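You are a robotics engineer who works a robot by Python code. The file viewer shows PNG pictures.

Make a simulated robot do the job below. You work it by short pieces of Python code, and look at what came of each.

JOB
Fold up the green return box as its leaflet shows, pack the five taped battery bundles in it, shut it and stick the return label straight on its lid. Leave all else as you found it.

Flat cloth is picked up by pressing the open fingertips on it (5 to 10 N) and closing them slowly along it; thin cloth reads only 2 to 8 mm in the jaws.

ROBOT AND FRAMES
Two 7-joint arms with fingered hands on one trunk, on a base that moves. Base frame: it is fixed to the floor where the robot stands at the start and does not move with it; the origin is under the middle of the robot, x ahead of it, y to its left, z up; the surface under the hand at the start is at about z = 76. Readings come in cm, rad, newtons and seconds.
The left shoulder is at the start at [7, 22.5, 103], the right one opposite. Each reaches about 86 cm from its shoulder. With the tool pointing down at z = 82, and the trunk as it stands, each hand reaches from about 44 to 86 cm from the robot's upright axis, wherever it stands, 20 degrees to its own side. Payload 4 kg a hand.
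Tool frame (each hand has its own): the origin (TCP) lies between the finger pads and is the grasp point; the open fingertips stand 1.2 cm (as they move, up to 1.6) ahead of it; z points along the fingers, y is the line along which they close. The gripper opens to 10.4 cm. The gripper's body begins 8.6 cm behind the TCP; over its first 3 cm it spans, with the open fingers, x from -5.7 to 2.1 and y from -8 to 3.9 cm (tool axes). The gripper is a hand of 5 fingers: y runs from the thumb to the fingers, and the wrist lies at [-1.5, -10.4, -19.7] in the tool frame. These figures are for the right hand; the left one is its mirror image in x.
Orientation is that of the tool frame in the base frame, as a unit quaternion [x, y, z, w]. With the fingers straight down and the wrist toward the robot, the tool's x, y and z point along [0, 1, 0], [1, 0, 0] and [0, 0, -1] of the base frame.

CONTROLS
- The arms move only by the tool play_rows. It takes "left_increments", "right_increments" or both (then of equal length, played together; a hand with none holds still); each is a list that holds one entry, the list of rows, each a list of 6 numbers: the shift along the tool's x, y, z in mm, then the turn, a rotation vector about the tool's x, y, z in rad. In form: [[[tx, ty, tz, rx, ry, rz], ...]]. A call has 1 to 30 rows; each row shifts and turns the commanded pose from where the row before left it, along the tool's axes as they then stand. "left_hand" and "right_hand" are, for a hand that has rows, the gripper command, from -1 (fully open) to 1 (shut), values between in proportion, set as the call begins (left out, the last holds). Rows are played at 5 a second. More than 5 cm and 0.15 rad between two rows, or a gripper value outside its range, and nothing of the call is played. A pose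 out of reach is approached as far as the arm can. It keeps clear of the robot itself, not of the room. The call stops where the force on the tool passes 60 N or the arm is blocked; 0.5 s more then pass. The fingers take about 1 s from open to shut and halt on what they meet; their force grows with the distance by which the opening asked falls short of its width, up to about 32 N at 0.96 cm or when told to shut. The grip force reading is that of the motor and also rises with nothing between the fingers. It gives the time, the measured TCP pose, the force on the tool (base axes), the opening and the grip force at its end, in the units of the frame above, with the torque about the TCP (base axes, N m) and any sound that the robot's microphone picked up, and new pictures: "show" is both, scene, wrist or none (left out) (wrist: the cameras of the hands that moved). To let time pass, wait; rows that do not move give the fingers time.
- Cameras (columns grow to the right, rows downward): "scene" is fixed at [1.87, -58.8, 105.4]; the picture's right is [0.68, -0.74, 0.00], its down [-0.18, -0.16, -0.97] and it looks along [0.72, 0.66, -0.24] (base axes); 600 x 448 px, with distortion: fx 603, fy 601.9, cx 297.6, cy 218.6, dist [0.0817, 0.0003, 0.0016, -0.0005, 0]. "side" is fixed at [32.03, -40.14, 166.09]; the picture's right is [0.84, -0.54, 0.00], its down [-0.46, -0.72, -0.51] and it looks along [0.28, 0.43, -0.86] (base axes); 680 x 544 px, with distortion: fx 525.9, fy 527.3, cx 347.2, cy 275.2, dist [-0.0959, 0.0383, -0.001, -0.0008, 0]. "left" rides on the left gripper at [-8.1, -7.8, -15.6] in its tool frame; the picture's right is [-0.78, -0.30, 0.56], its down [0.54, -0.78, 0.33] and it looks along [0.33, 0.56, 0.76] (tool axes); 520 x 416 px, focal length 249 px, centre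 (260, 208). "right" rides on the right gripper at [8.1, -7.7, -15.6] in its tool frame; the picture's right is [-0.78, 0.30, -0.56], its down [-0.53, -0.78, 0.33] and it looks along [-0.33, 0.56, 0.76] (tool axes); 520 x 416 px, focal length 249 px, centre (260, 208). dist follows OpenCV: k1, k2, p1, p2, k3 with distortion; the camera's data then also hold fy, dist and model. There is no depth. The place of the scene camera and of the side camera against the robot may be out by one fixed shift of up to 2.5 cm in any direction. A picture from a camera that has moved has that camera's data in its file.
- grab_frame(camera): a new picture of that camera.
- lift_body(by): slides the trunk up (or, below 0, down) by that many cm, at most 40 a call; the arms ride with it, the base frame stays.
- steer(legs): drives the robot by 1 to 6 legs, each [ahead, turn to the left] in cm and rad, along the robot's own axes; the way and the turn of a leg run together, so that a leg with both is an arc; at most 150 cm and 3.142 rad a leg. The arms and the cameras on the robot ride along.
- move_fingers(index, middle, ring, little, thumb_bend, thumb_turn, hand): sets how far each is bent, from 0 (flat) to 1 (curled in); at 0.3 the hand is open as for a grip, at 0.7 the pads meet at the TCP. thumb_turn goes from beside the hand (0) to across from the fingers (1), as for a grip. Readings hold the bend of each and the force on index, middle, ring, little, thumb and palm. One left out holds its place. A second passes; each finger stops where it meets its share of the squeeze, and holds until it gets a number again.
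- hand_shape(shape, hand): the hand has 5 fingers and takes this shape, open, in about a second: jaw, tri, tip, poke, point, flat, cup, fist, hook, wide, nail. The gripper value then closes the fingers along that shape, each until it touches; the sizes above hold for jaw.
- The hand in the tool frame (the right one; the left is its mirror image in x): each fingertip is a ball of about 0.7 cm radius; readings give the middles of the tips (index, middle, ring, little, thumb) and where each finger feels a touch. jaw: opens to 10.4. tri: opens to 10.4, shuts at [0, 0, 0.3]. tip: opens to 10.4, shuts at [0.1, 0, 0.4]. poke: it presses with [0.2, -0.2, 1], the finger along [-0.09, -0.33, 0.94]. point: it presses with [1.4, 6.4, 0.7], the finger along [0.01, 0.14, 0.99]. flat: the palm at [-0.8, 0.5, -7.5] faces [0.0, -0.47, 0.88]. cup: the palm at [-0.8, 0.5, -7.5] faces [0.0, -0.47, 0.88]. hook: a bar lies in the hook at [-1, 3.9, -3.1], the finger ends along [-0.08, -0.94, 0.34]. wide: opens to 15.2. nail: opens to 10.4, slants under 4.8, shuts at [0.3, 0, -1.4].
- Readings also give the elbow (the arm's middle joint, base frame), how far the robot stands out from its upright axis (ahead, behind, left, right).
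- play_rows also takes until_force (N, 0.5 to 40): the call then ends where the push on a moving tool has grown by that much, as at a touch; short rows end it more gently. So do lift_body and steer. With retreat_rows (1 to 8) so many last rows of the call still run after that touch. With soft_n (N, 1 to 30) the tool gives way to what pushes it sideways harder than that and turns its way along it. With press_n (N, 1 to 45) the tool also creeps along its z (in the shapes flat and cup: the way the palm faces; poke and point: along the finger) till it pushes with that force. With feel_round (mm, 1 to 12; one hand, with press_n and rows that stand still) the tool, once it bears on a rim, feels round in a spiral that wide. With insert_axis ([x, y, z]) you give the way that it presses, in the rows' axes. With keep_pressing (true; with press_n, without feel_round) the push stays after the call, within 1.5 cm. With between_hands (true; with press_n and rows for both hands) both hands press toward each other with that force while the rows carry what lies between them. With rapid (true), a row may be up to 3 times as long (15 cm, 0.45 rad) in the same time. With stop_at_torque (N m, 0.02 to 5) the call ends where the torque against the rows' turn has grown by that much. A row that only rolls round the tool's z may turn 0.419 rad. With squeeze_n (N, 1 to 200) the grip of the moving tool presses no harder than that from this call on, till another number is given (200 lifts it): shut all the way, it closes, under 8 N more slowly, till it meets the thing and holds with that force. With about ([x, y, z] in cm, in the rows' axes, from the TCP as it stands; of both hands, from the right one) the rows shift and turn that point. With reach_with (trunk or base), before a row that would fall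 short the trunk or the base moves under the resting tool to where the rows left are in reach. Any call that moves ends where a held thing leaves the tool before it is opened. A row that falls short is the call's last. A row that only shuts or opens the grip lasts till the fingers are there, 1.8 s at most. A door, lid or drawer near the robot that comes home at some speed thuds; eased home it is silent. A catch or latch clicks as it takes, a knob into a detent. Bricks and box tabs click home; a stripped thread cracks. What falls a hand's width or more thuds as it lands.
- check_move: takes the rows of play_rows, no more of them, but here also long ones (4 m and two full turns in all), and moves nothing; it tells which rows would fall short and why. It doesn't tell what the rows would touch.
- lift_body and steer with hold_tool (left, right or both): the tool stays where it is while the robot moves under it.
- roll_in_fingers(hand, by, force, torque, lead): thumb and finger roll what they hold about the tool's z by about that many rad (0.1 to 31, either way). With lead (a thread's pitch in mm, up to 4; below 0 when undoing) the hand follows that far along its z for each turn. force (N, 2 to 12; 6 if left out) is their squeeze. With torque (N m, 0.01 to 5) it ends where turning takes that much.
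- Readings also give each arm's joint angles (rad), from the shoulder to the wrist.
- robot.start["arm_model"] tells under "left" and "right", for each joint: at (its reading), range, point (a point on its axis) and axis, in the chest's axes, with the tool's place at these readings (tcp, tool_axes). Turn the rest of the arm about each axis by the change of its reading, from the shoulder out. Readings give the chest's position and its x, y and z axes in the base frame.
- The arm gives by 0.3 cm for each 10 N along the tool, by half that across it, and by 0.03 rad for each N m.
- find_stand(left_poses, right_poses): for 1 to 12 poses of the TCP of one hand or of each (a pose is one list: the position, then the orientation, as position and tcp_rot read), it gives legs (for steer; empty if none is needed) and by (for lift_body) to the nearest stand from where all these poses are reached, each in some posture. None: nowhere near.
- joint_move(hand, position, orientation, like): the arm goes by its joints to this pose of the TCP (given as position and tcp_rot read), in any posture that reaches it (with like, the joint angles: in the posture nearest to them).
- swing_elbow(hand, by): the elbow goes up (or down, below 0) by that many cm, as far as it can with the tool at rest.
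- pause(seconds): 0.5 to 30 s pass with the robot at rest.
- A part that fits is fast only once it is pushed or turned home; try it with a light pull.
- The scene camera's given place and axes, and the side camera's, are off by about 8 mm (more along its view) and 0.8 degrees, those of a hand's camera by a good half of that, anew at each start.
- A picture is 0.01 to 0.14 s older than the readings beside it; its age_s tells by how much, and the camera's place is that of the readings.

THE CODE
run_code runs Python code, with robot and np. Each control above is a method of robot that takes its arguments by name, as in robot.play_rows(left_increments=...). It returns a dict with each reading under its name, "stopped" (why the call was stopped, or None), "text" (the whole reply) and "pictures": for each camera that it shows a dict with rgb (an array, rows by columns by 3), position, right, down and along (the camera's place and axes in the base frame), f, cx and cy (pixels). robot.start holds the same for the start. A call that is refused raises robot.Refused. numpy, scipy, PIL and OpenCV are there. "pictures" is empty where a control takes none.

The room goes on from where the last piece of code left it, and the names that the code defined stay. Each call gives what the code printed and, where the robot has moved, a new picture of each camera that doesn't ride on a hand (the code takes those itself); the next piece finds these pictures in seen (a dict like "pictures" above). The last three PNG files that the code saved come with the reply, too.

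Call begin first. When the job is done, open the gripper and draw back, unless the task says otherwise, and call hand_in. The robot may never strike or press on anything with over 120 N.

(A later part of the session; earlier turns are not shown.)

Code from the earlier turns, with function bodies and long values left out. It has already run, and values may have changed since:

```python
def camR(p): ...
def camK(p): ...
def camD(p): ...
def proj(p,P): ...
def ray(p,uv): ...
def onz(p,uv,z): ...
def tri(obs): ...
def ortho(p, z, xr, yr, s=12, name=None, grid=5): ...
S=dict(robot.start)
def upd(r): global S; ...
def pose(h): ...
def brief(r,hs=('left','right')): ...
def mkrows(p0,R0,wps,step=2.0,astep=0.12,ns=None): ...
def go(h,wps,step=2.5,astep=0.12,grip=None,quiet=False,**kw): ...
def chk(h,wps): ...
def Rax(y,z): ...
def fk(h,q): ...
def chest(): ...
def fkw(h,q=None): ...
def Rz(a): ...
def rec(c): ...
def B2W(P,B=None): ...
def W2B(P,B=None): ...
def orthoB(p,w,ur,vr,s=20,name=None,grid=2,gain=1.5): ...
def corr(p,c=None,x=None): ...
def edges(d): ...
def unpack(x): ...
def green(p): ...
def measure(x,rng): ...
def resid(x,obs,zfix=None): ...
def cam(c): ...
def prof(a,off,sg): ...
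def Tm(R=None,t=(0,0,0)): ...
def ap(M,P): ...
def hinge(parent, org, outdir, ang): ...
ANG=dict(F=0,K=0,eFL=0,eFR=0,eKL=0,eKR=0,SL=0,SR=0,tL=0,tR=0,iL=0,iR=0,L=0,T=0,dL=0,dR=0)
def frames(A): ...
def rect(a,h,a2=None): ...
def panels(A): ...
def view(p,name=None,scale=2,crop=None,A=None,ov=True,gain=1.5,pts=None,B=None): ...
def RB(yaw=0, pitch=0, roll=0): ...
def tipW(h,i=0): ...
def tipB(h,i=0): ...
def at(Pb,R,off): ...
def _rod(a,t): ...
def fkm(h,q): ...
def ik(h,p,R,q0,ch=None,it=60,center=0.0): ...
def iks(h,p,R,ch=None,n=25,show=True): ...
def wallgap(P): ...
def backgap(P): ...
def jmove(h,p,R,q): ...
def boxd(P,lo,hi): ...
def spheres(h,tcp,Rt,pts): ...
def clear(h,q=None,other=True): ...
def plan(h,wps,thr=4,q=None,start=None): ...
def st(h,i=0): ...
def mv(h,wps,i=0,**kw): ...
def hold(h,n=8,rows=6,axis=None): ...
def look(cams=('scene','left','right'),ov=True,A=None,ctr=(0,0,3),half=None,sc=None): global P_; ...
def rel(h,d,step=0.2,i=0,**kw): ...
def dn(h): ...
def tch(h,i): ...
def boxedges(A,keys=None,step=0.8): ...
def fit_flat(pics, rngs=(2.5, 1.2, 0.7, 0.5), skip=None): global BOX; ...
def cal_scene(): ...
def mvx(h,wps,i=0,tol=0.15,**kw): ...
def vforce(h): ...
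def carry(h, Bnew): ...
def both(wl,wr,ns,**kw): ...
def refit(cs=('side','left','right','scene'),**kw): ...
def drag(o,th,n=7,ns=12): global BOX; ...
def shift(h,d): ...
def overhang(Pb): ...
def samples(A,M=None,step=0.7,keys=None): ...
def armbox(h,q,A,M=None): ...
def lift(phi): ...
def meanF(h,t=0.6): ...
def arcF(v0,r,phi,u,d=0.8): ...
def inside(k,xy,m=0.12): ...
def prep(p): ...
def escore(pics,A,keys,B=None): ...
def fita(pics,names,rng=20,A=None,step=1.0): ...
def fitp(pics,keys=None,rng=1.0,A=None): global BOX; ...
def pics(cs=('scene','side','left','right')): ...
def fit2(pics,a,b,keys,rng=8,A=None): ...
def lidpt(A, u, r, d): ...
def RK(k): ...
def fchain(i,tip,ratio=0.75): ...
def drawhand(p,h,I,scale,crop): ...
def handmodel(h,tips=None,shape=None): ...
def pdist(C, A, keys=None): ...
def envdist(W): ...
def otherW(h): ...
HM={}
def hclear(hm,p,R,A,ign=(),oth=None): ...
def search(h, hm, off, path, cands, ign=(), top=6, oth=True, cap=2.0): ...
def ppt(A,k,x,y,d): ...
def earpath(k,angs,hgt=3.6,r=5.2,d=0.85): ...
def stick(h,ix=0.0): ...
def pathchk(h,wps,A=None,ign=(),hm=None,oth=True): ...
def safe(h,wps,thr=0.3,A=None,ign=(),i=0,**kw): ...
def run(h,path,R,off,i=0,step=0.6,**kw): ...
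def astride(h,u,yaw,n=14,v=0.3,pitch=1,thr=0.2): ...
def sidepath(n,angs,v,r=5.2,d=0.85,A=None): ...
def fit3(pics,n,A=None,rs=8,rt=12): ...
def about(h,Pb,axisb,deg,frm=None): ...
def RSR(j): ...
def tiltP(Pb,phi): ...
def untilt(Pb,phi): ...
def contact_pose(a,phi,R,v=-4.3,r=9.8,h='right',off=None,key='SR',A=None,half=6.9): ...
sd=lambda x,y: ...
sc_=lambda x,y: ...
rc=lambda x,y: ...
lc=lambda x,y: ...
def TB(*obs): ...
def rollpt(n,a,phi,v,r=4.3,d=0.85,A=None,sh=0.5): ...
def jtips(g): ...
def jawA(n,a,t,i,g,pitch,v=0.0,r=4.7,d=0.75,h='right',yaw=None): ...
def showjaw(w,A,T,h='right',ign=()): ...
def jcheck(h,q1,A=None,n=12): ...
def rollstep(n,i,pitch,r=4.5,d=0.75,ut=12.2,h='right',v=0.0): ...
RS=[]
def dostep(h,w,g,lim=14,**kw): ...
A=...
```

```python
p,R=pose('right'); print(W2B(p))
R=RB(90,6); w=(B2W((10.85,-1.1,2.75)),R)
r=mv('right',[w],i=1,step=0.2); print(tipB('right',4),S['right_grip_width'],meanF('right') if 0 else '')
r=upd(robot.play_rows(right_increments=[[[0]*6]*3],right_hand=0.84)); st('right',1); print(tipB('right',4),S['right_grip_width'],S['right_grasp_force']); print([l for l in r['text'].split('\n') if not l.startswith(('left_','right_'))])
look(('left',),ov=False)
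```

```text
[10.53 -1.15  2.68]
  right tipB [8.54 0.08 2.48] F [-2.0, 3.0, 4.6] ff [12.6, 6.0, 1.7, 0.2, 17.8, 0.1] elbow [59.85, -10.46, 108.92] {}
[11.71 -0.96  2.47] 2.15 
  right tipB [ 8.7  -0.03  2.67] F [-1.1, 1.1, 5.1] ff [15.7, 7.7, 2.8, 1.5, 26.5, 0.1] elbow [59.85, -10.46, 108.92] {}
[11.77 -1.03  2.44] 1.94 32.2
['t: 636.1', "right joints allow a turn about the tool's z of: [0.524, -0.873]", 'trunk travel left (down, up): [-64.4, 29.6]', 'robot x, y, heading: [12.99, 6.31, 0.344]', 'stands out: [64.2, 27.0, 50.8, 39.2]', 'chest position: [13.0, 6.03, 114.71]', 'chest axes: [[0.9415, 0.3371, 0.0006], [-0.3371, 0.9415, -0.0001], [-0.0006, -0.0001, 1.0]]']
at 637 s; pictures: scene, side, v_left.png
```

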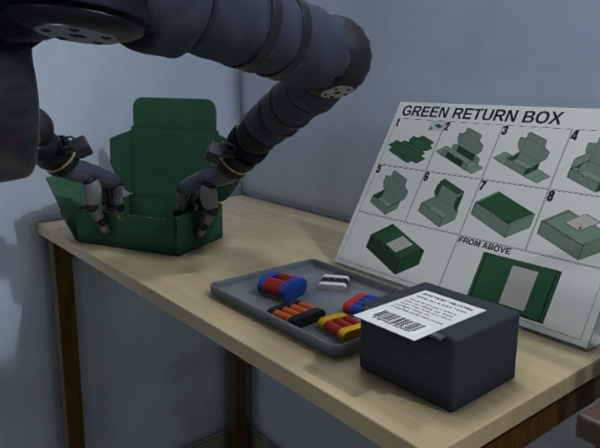

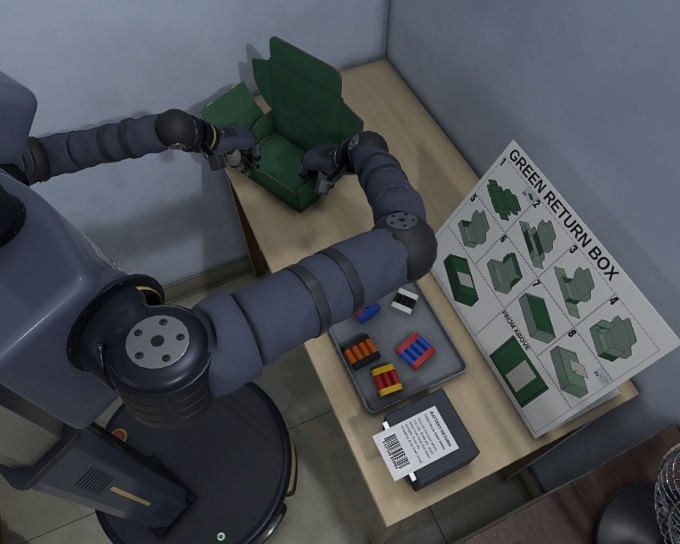

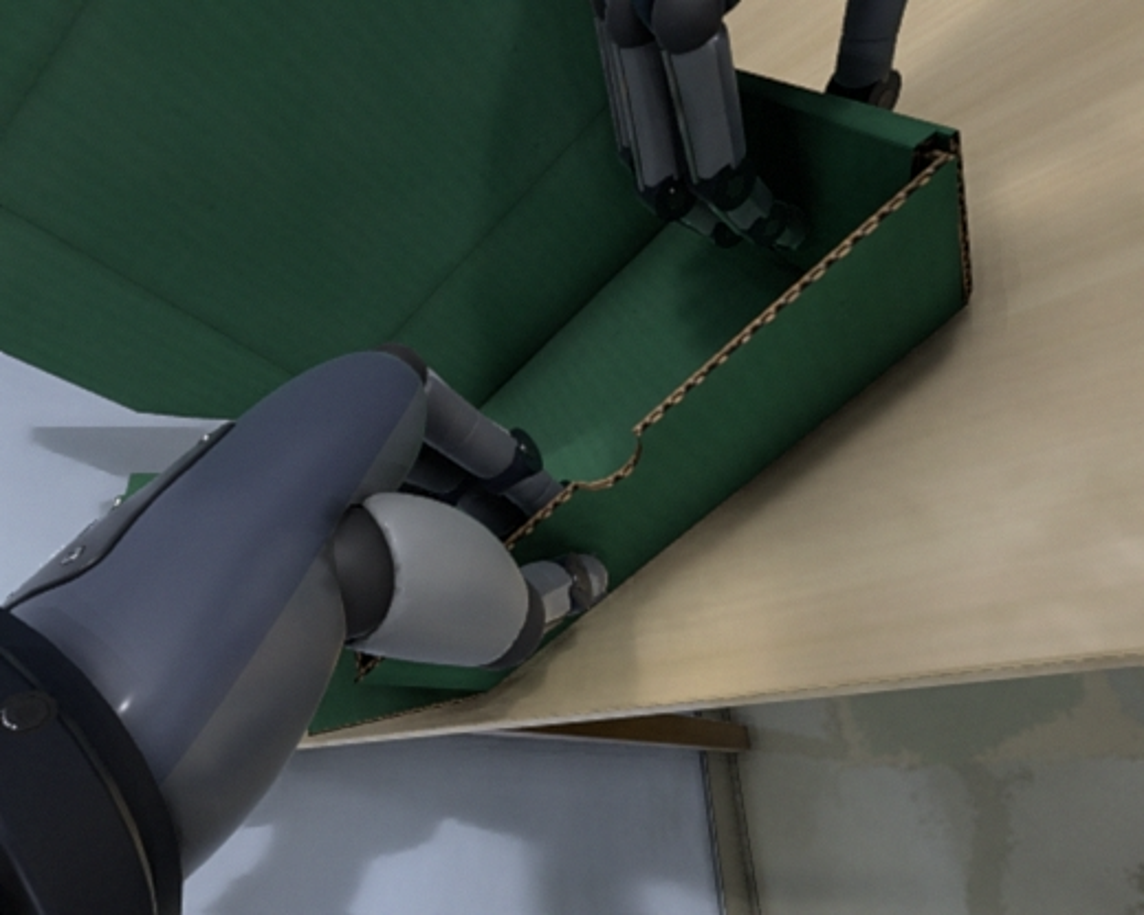

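```python
ps=[cam('left') for _ in range(4)]
def avg(ps):
    p=dict(ps[0]); p['rgb']=np.mean([np.asarray(x['rgb'],float) for x in ps],0); return p
pl=avg(ps); view(pl,'z1.png',9,(320,20,450,145),ov=False,gain=3.5)
pr=avg([cam('right') for _ in range(4)]); view(pr,'z2.png',6,(150,170,330,310),ov=False,gain=3.5)
psd=avg([cam('side') for _ in range(4)]); view(psd,'z3.png',10,(265,130,360,220),ov=False,gain=3)
```

```text
at 637 s; pictures: z1.png, z2.png, z3.png
```

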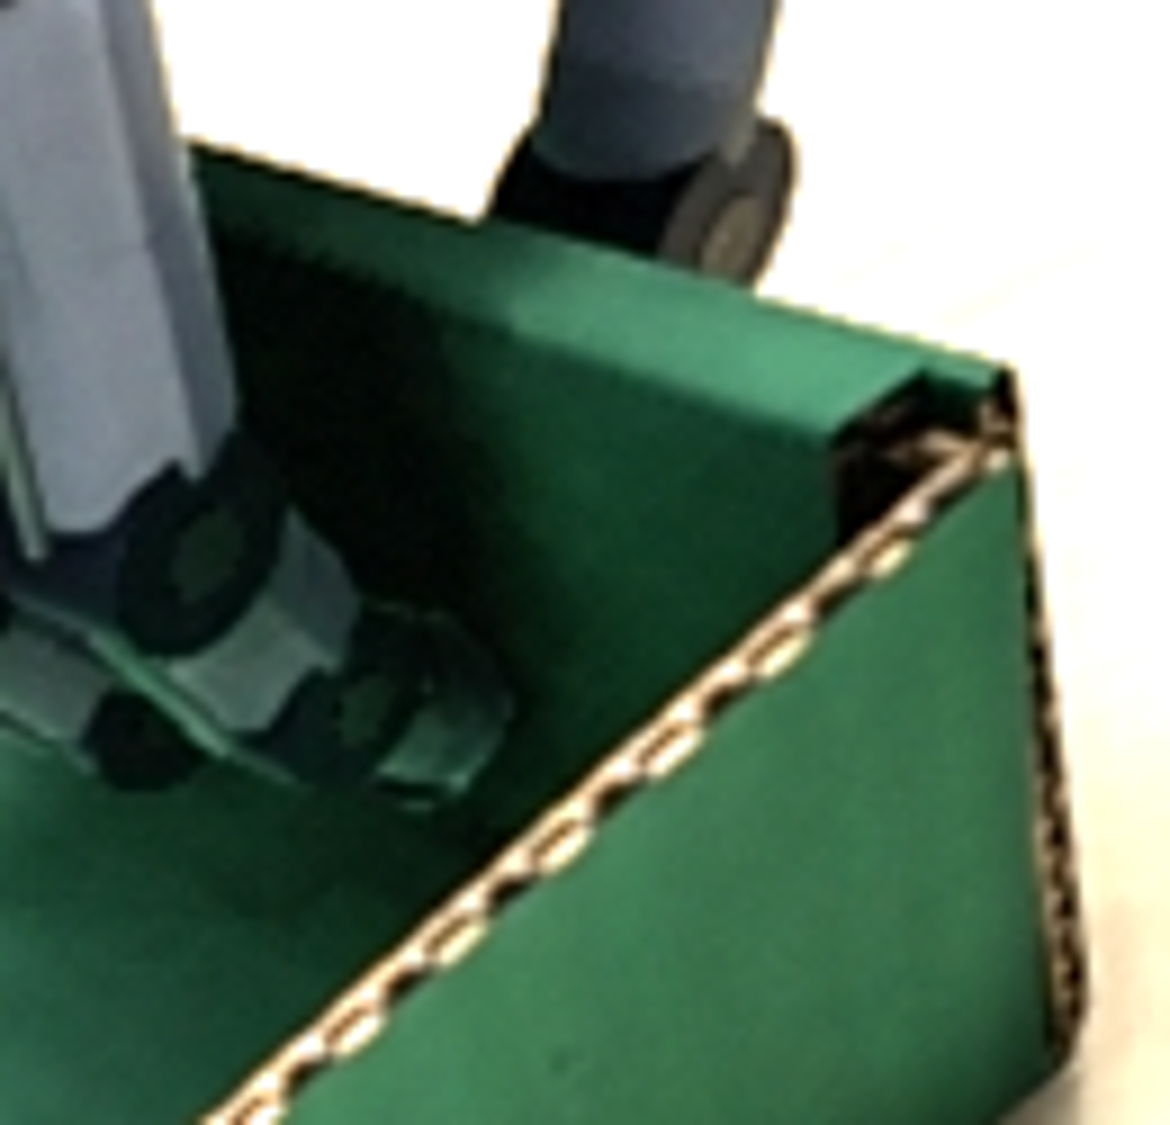

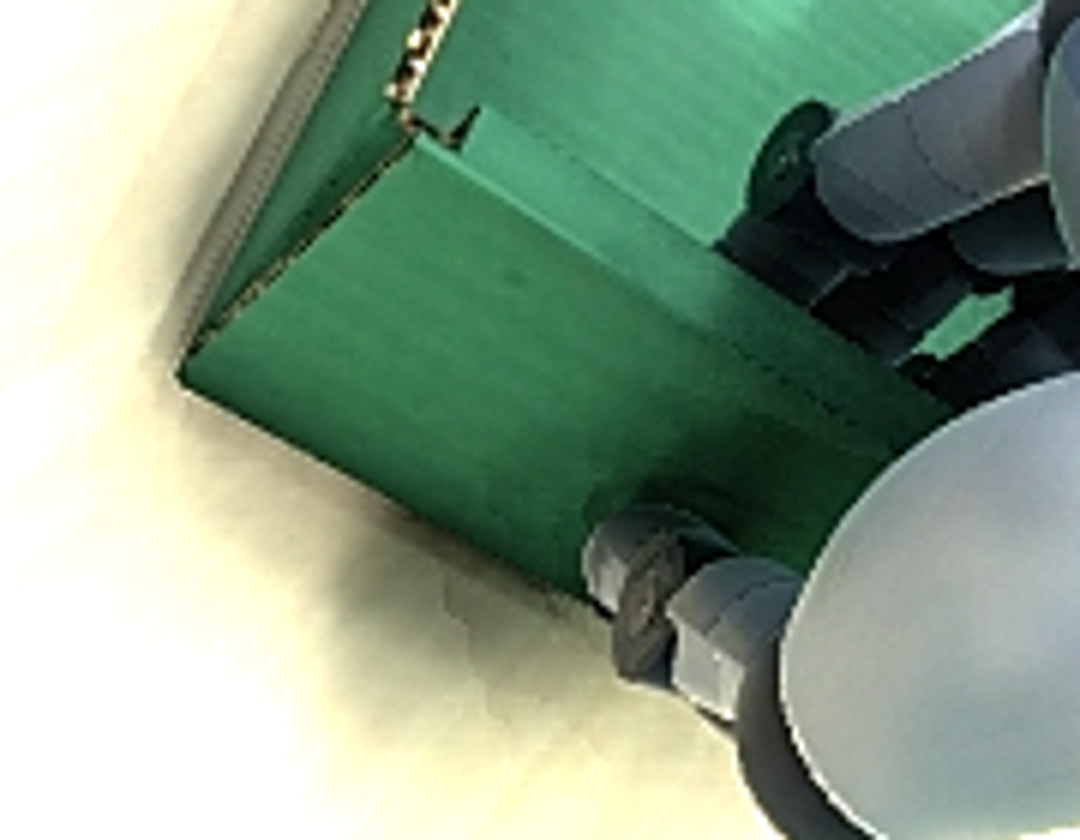

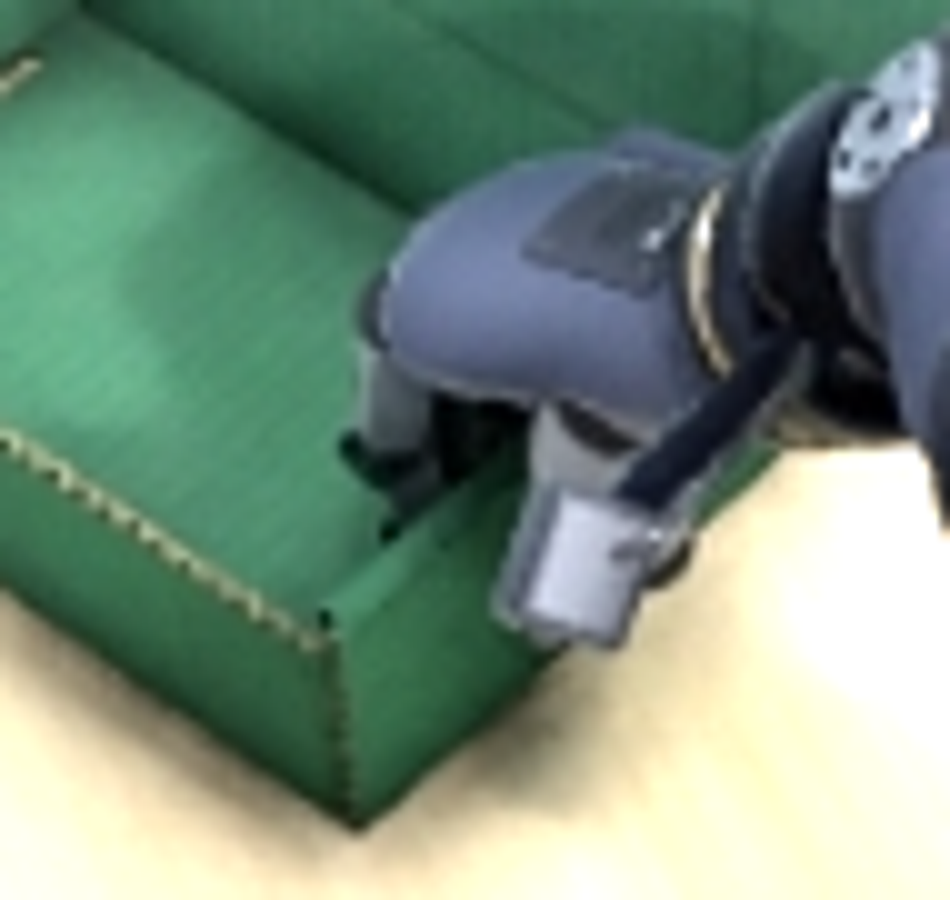

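```python
print(S['right_touch'], [np.round(W2B(pose('right')[0]+pose('right')[1].apply(t)),2) if t else None for t in S['right_touch']])
ANG.update(SR=89,tR=90,iR=71,K=86,L=1,F=88)
psc=avg([cam('scene') for _ in range(3)])
pics_=[pl,pr,psd,psc]
fitp(pics_,keys=['base','F','SR','L','T','dL','SL','iL'],rng=0.4); fita(pics_,['F','SR','K','L'],4); fitp(pics_,keys=['base','F','SR','L','T','dL','SL','iL'],rng=0.2)
print(ANG)
view(pl,'z1.png',9,(320,20,450,145),gain=3.5); view(pr,'z2.png',6,(150,170,330,310),gain=3.5);view(psc,'z3.png',10,(140,185,240,265),gain=3)
```

```text
[[0.57, 1.35, 0.4], [-0.99, 1.39, 0.43], [-2.79, 1.44, 0.15], [-4.3, 1.09, -1.1], [0.01, -0.65, 0.19]] [array([ 9.26, -1.63,  2.4 ]), array([ 9.21, -0.07,  2.39]), array([9.17, 1.73, 2.68]), array([9.64, 3.23, 3.9 ]), array([11.27, -1.06,  2.42])]
  pose [65.15 37.9 ] 0.3089 moved [0.03 0.3  0.28] score 844
  F 86.0 score 194/187;  SR 88.0 score 81/73;  K 82.0 score 79/73;  L 4.0 score 55/42;
  pose [65.13 37.93] 0.3123 moved [-0.02  0.03  0.05] score 818
{'F': 86.0, 'K': 82.0, 'eFL': 90.0, 'eFR': 84.0, 'eKL': 92.0, 'eKR': 86, 'SL': np.float64(59.0), 'SR': 88.0, 'tL': np.float64(3.5), 'tR': 90, 'iL': np.float64(3.5), 'iR': 71, 'L': 4.0, 'T': 0, 'dL': 0, 'dR': 0}
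at 637 s; pictures: z1.png, z2.png, z3.png
```

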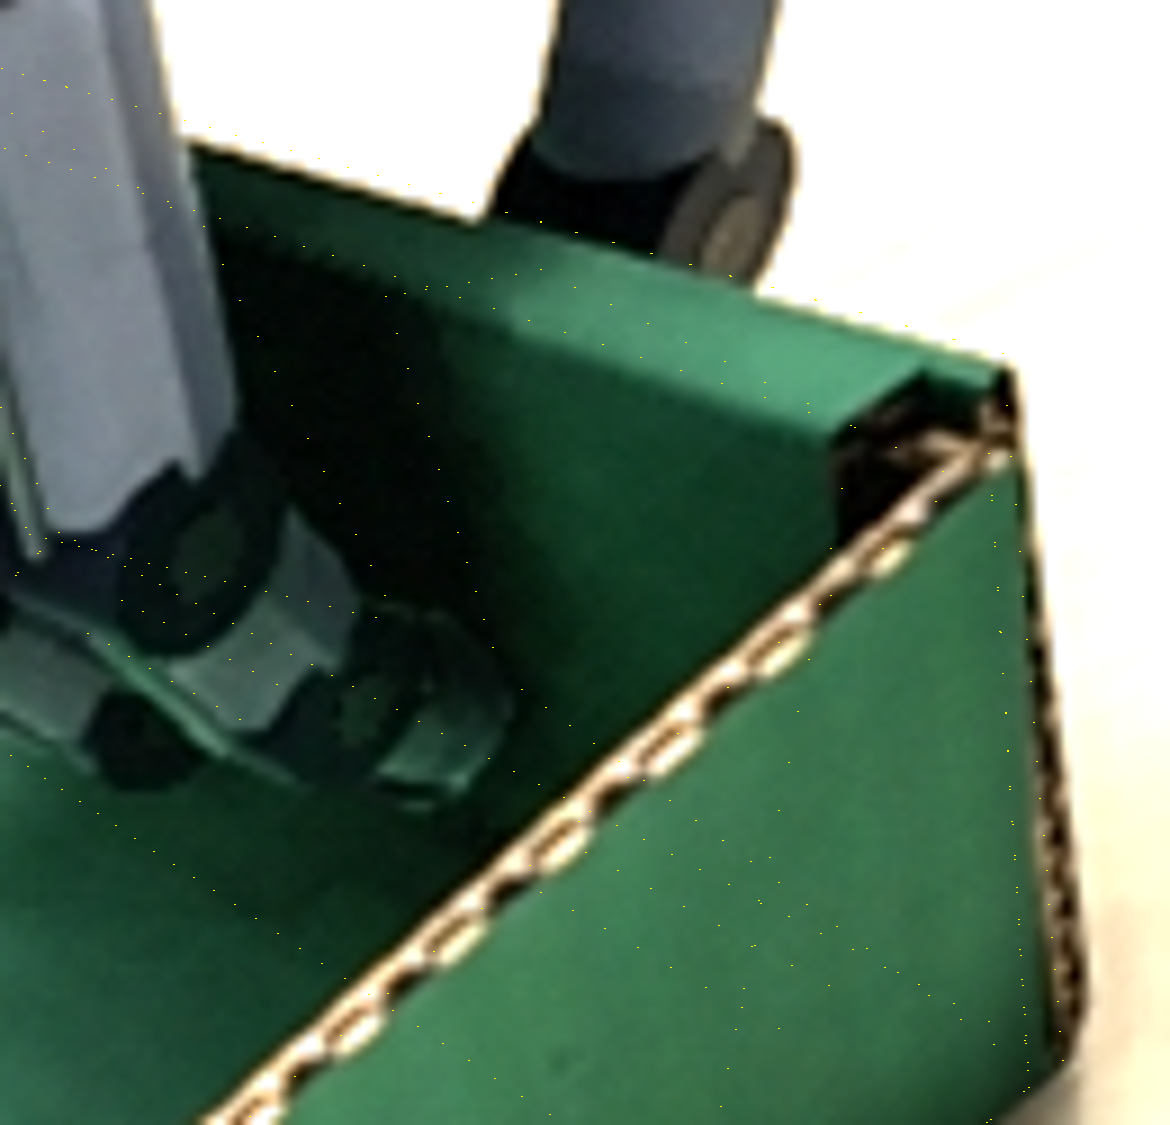

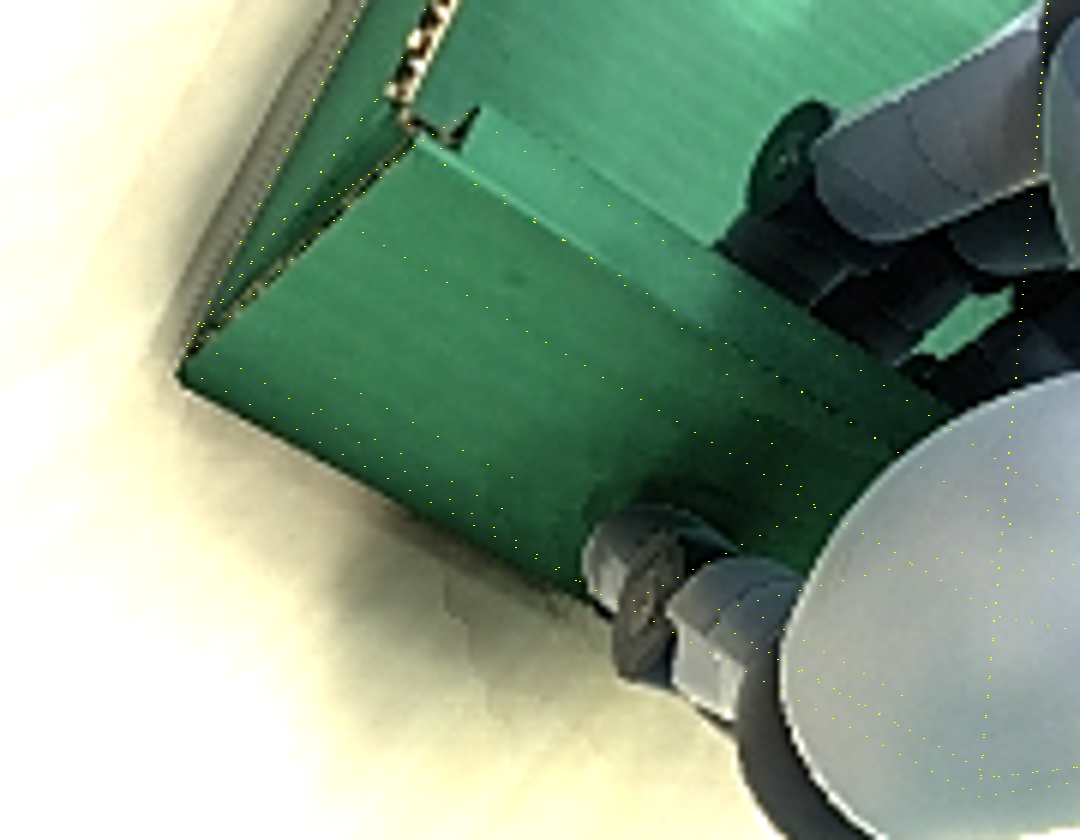

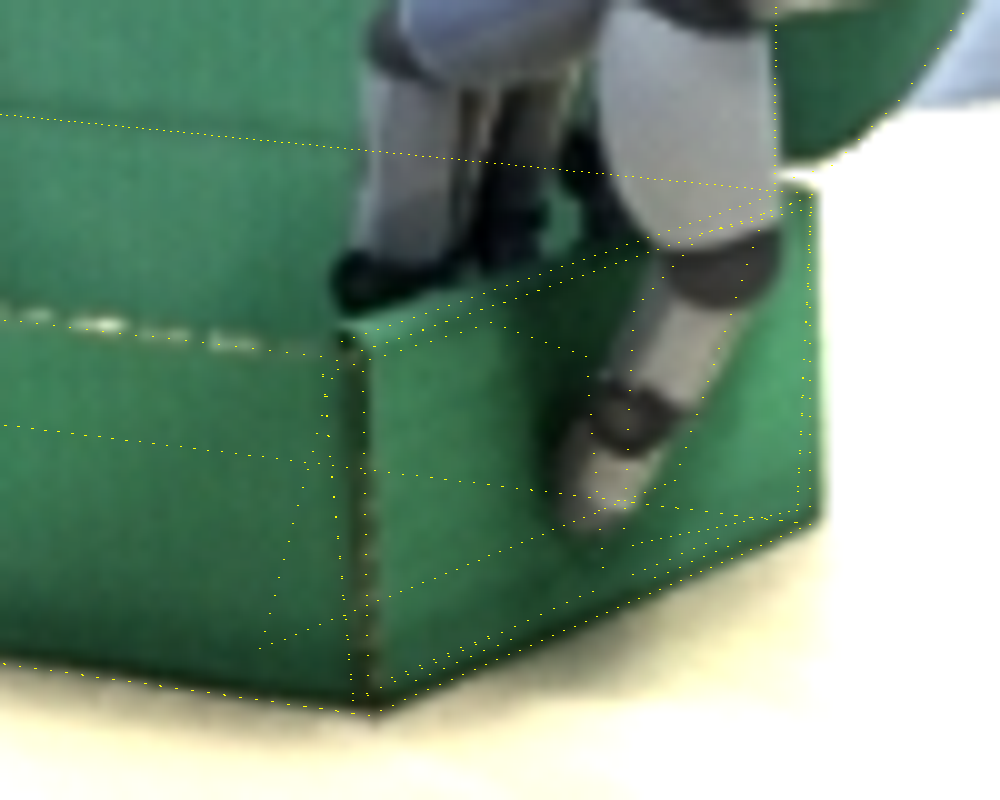

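```python
r=upd(robot.play_rows(left_increments=[[[0]*6]*3],left_hand=0.6)); 
upd(robot.pause(seconds=1)); st('right',1); print(S['right_grip_width'],[l for l in r['text'].split('\n') if not l.startswith(('left_','right_'))][:3])
r=upd(robot.play_rows(left_increments=[[[0]*6]*2],left_hand=0.3)); HM['left']=handmodel('left')
rel('left',(0,0,7),step=1.0,i=1); st('right',1); print(S['right_grip_width'])
look(('scene','side','left'),ov=False)
```

```text
right tipB [ 9.83 -0.18  2.4 ] F [-0.2, 0.7, 3.9] ff [5.4, 1.2, 1.2, 1.4, 8.9, 0.0] elbow [59.85, -10.46, 108.92] {}
1.04 ['t: 638.8', "left joints allow a turn about the tool's z of: [3.665, -1.222]", 'trunk travel left (down, up): [-64.4, 29.6]']
  left tipB [-4.15 -4.26  9.92] F [0.3, 0.8, -0.2] ff [0.1, 0.0, 0.0, 0.1, 0.1, 0.0] elbow [20.43, 54.67, 94.4] {}
  right tipB [ 9.8  -0.21  2.24] F [-0.3, -0.8, 0.2] ff [2.1, 0.6, 0.0, 0.7, 3.2, 0.0] elbow [59.74, -10.47, 108.92] {}
0.83
at 643 s; pictures: scene, side, v_scene.png, v_side.png, v_left.png
```

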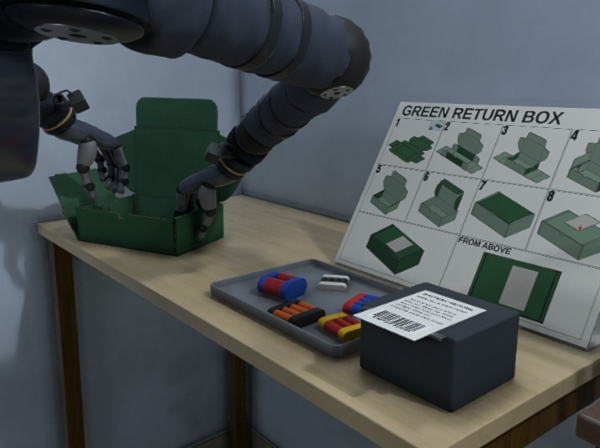

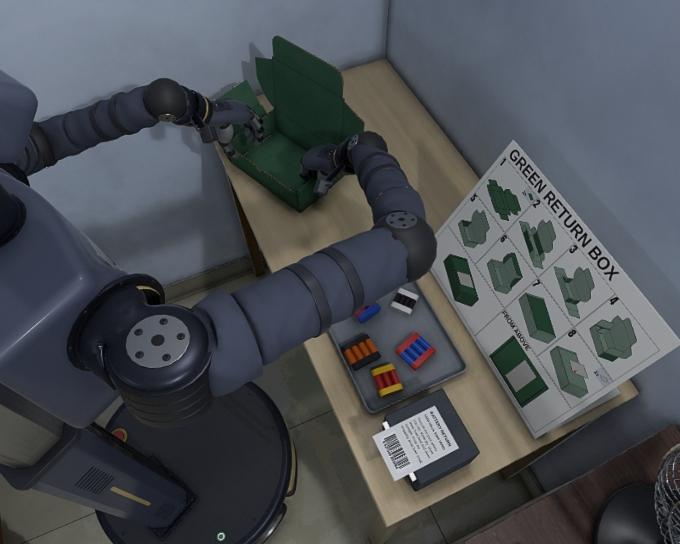

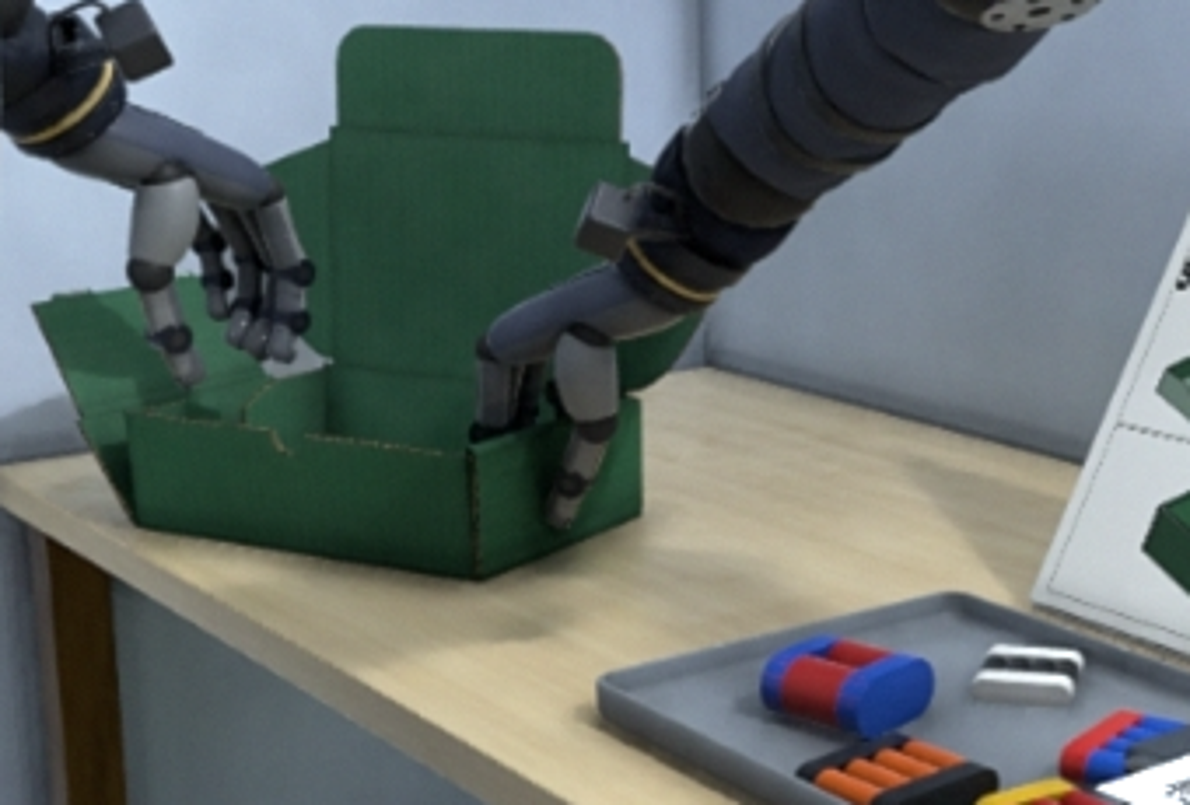

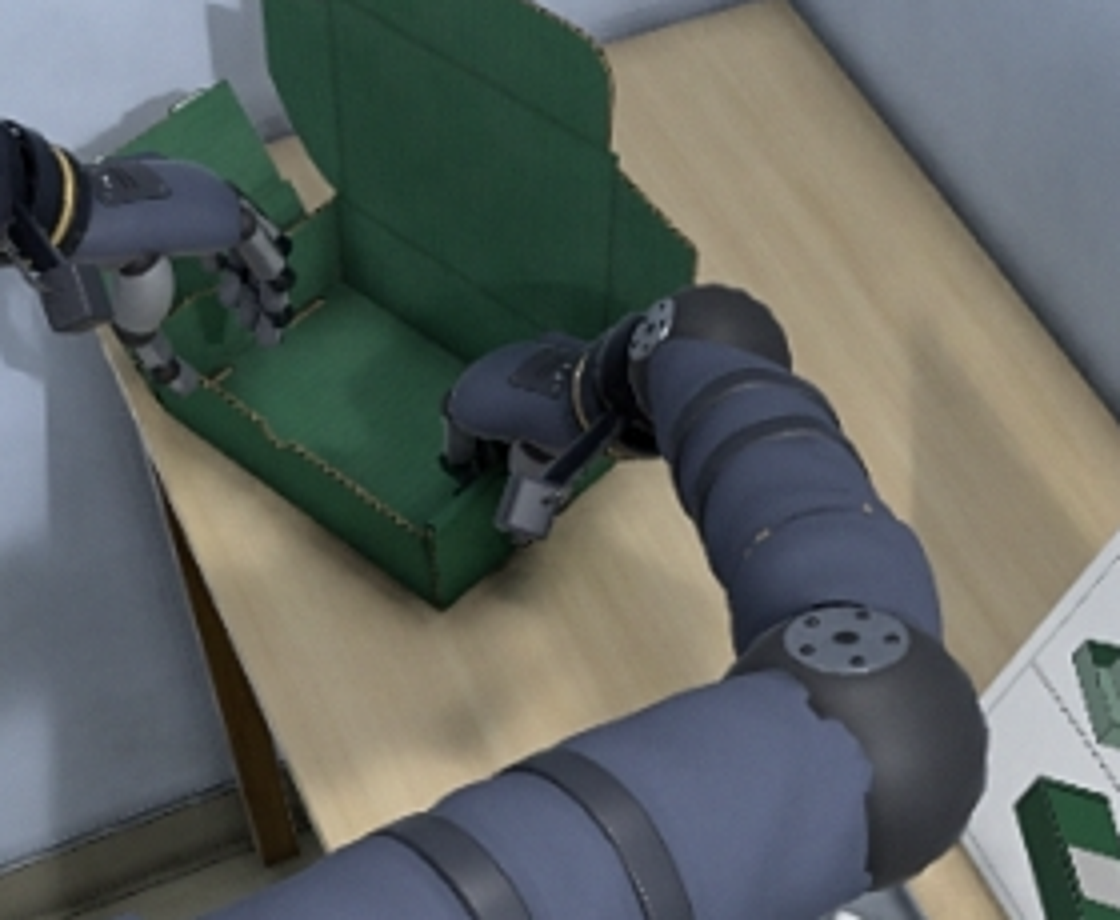

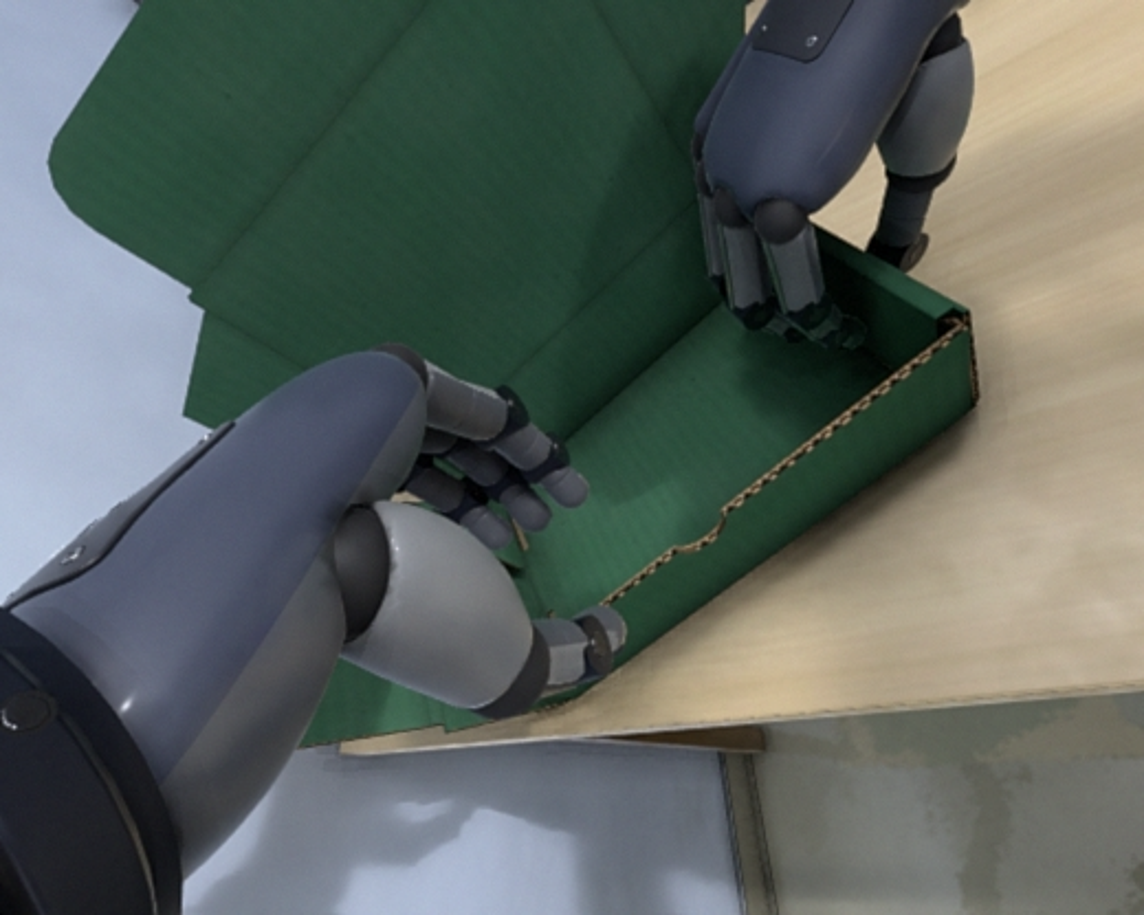

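```python
LOG=[]
_upd0=upd
def odd(r): return [l for l in r['text'].split('\n') if l.strip() and not(l.startswith(('left_','right_','trunk travel','robot x','stands','chest','t:')) or 'joints allow' in l)]
def upd(r):
    o=odd(r)
    if o: LOG.append((r.get('t'),o)); 
    if any(('sound' in l or 'click' in l or 'thud' in l or 'hear' in l) for l in o): print('  SOUND',o)
    return _upd0(r)
print([k for k in S if not k.startswith(('left_','right_'))])
r=upd(robot.play_rows(right_increments=[[[0]*6]*4],right_hand=1.0)); st('right',1); print(S['right_grip_width'],odd(r))
r=upd(robot.play_rows(right_increments=[[[0]*6]*3],right_hand=0.65)); st('right',1); print(S['right_grip_width'],odd(r))
r=upd(robot.play_rows(right_increments=[[[0]*6]*3],right_hand=0.35)); st('right',1); print(S['right_grip_width'],odd(r))
look(('scene','side','left'),ov=False)
```

```text
['stopped', 'text', 't', 'trunk travel left (down, up)', 'robot x, y, heading', 'stands out', 'chest position', 'chest axes', 'pictures', 'arm_model', "right joints allow a turn about the tool's z of", "left joints allow a turn about the tool's z of", 'left hand out of reach, approached as far as the arm can', 'stopped in row 11 (left hand)', 'stopped in row 15 (right hand)', 'stopped in row 8 (left hand)', 'stopped in row 9 (right hand)', 'stopped in row 10 (left hand)', 'stopped in row 11 (right hand)', 'stopped in row 9 (left hand)', 'stopped in row 8 (right hand)', 'heard']
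  right tipB [ 9.97 -0.46  2.39] F [-0.4, 1.1, 0.3] ff [18.4, 6.7, 1.6, 1.0, 27.8, 0.0] elbow [59.88, -10.63, 108.78] {}
0.6 []
  SOUND ['heard: click, click']
  right tipB [ 9.51 -0.34  2.28] F [-0.7, 0.0, 0.4] ff [0.1, 0.0, 0.0, 0.1, 0.0, 0.0] elbow [59.88, -10.63, 108.78] {}
1.79 ['heard: click, click']
  right tipB [ 8.74 -0.31  2.37] F [0.6, 0.0, -0.3] ff [0.0, 0.0, 0.0, 0.1, 0.0, 0.0] elbow [59.88, -10.63, 108.78] {}
3.22 []
at 648 s; pictures: scene, side, v_scene.png, v_side.png, v_left.png
```

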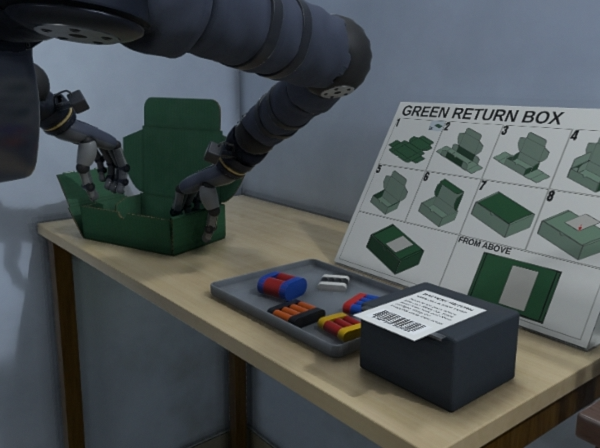

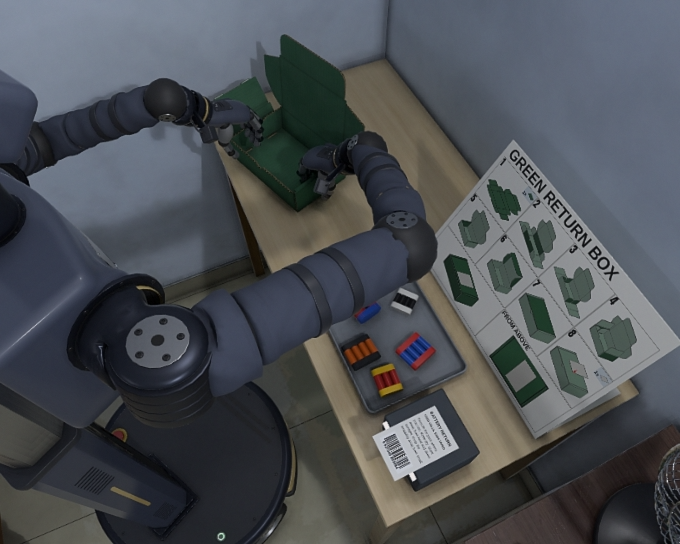

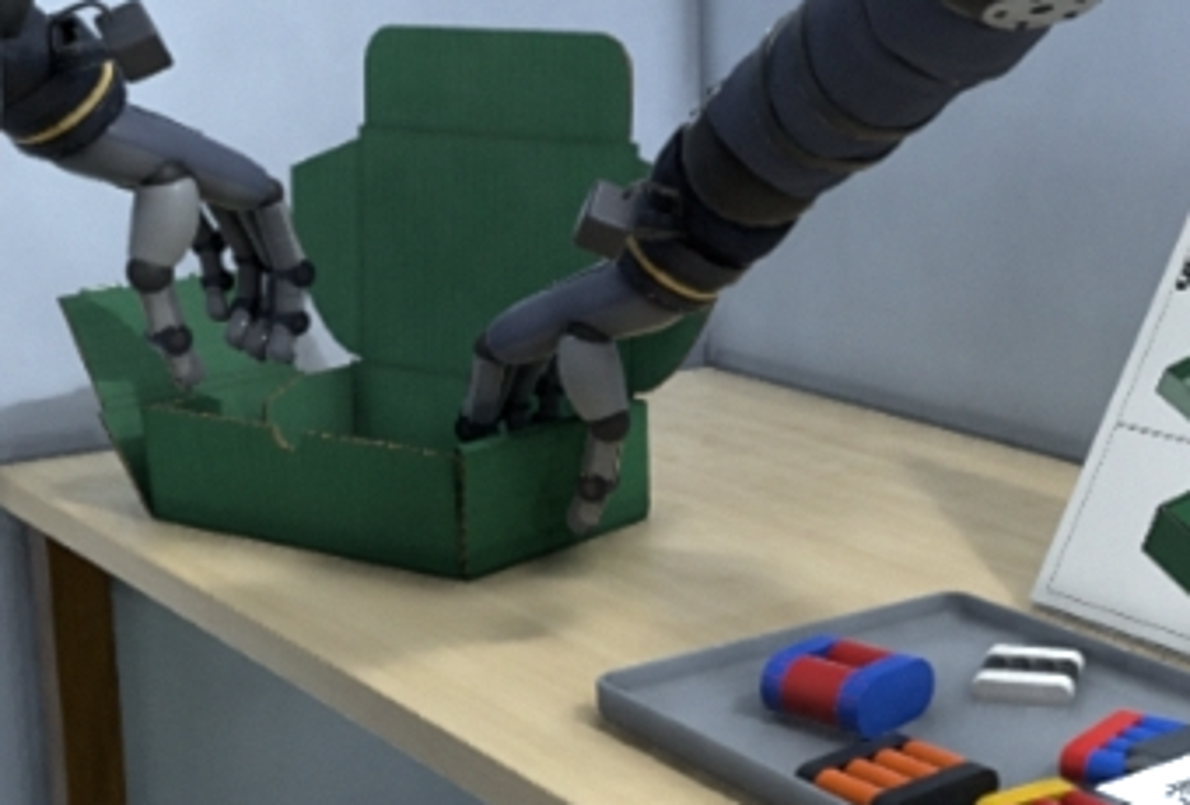

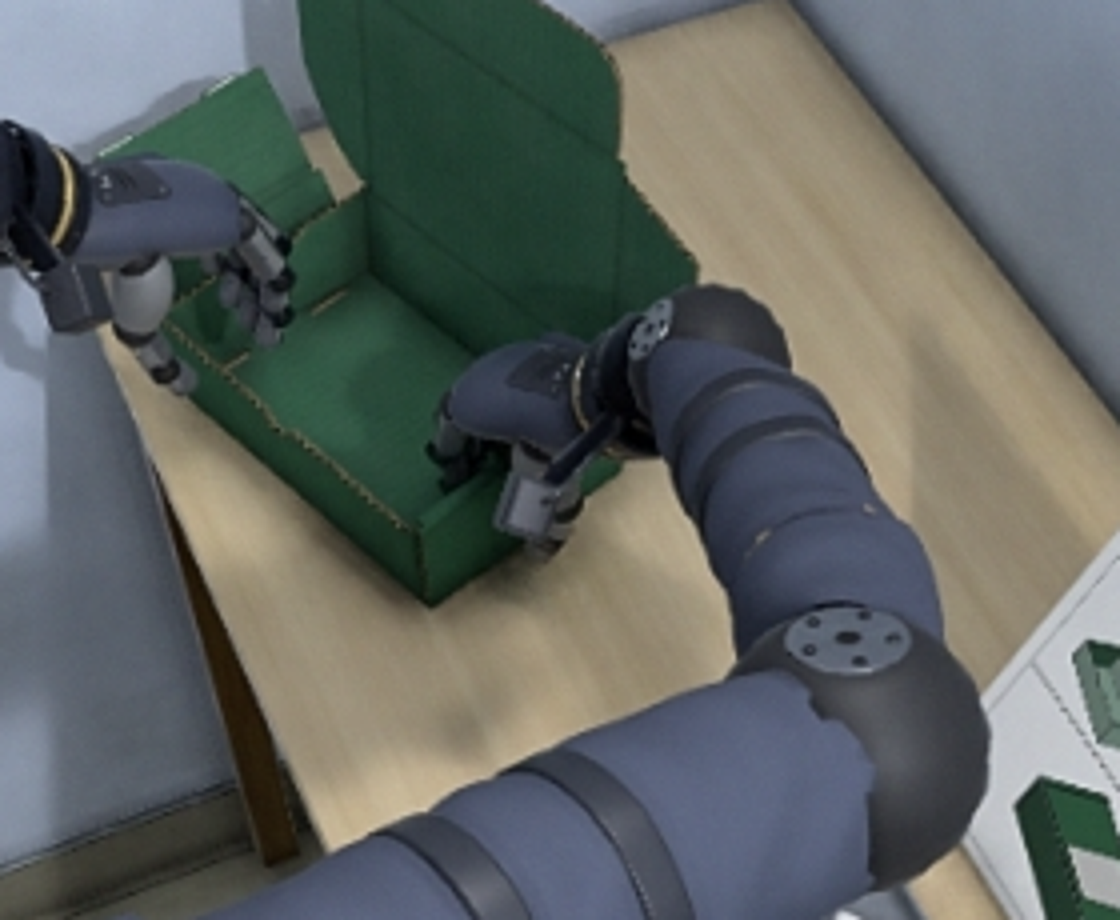

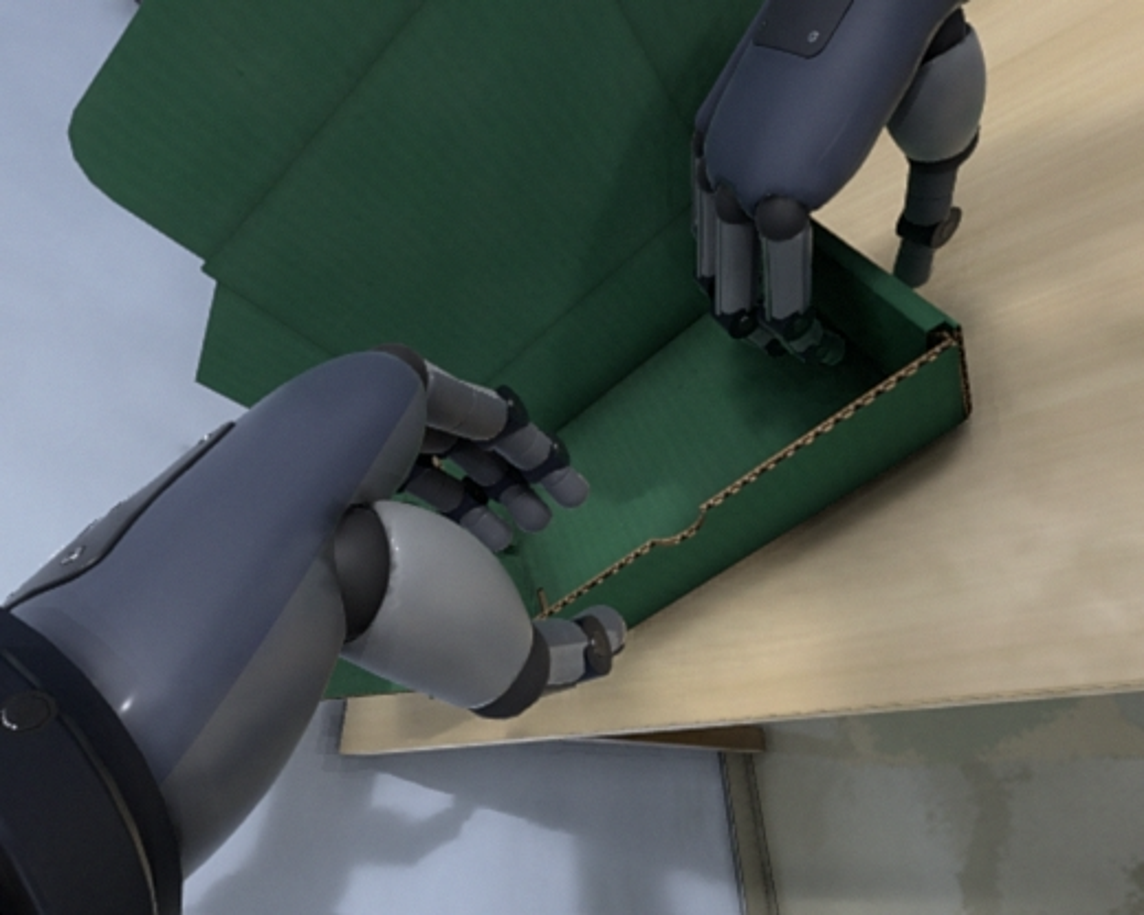

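```python
ANG.update(SR=90,tR=90,iR=90,K=86,L=1,F=87,eFR=90,eKR=90)
BOX=dict(o=np.array([65.9,38.0,76.47]),th=0.21)
pl=avg([cam('left') for _ in range(4)]); pr=cam('right'); pics_=[pl,pr,P_['scene'],P_['side']]
ks=['base','F','SR','L','T','dL','SL','iL','K']
fitp(pics_,keys=ks,rng=1.0); fita(pics_,['F','SR','K','L'],4); fitp(pics_,keys=ks,rng=0.3); print(ANG)
view(pl,'z1.png',8,(310,90,450,210),ov=False,gain=5); view(pl,'z2.png',2.2); view(P_['side'],'z3.png',4,(190,60,470,290))
```

```text
pose [66.28 37.83] 0.2028 moved [ 0.38 -0.17 -0.11] score 881
  F 89.0 score 185/178;  SR 90.0 score 96/85;  K 82.0 score 62/54;  L 5.0 score 51/34;
  pose [66.31 37.93] 0.2092 moved [0.03 0.1  0.1 ] score 868
{'F': 89.0, 'K': 82.0, 'eFL': 90.0, 'eFR': 90, 'eKL': 92.0, 'eKR': 90, 'SL': np.float64(59.0), 'SR': 90.0, 'tL': np.float64(3.5), 'tR': 90, 'iL': np.float64(3.5), 'iR': 90, 'L': 5.0, 'T': 0, 'dL': 0, 'dR': 0}
at 648 s; pictures: z1.png, z2.png, z3.png
```

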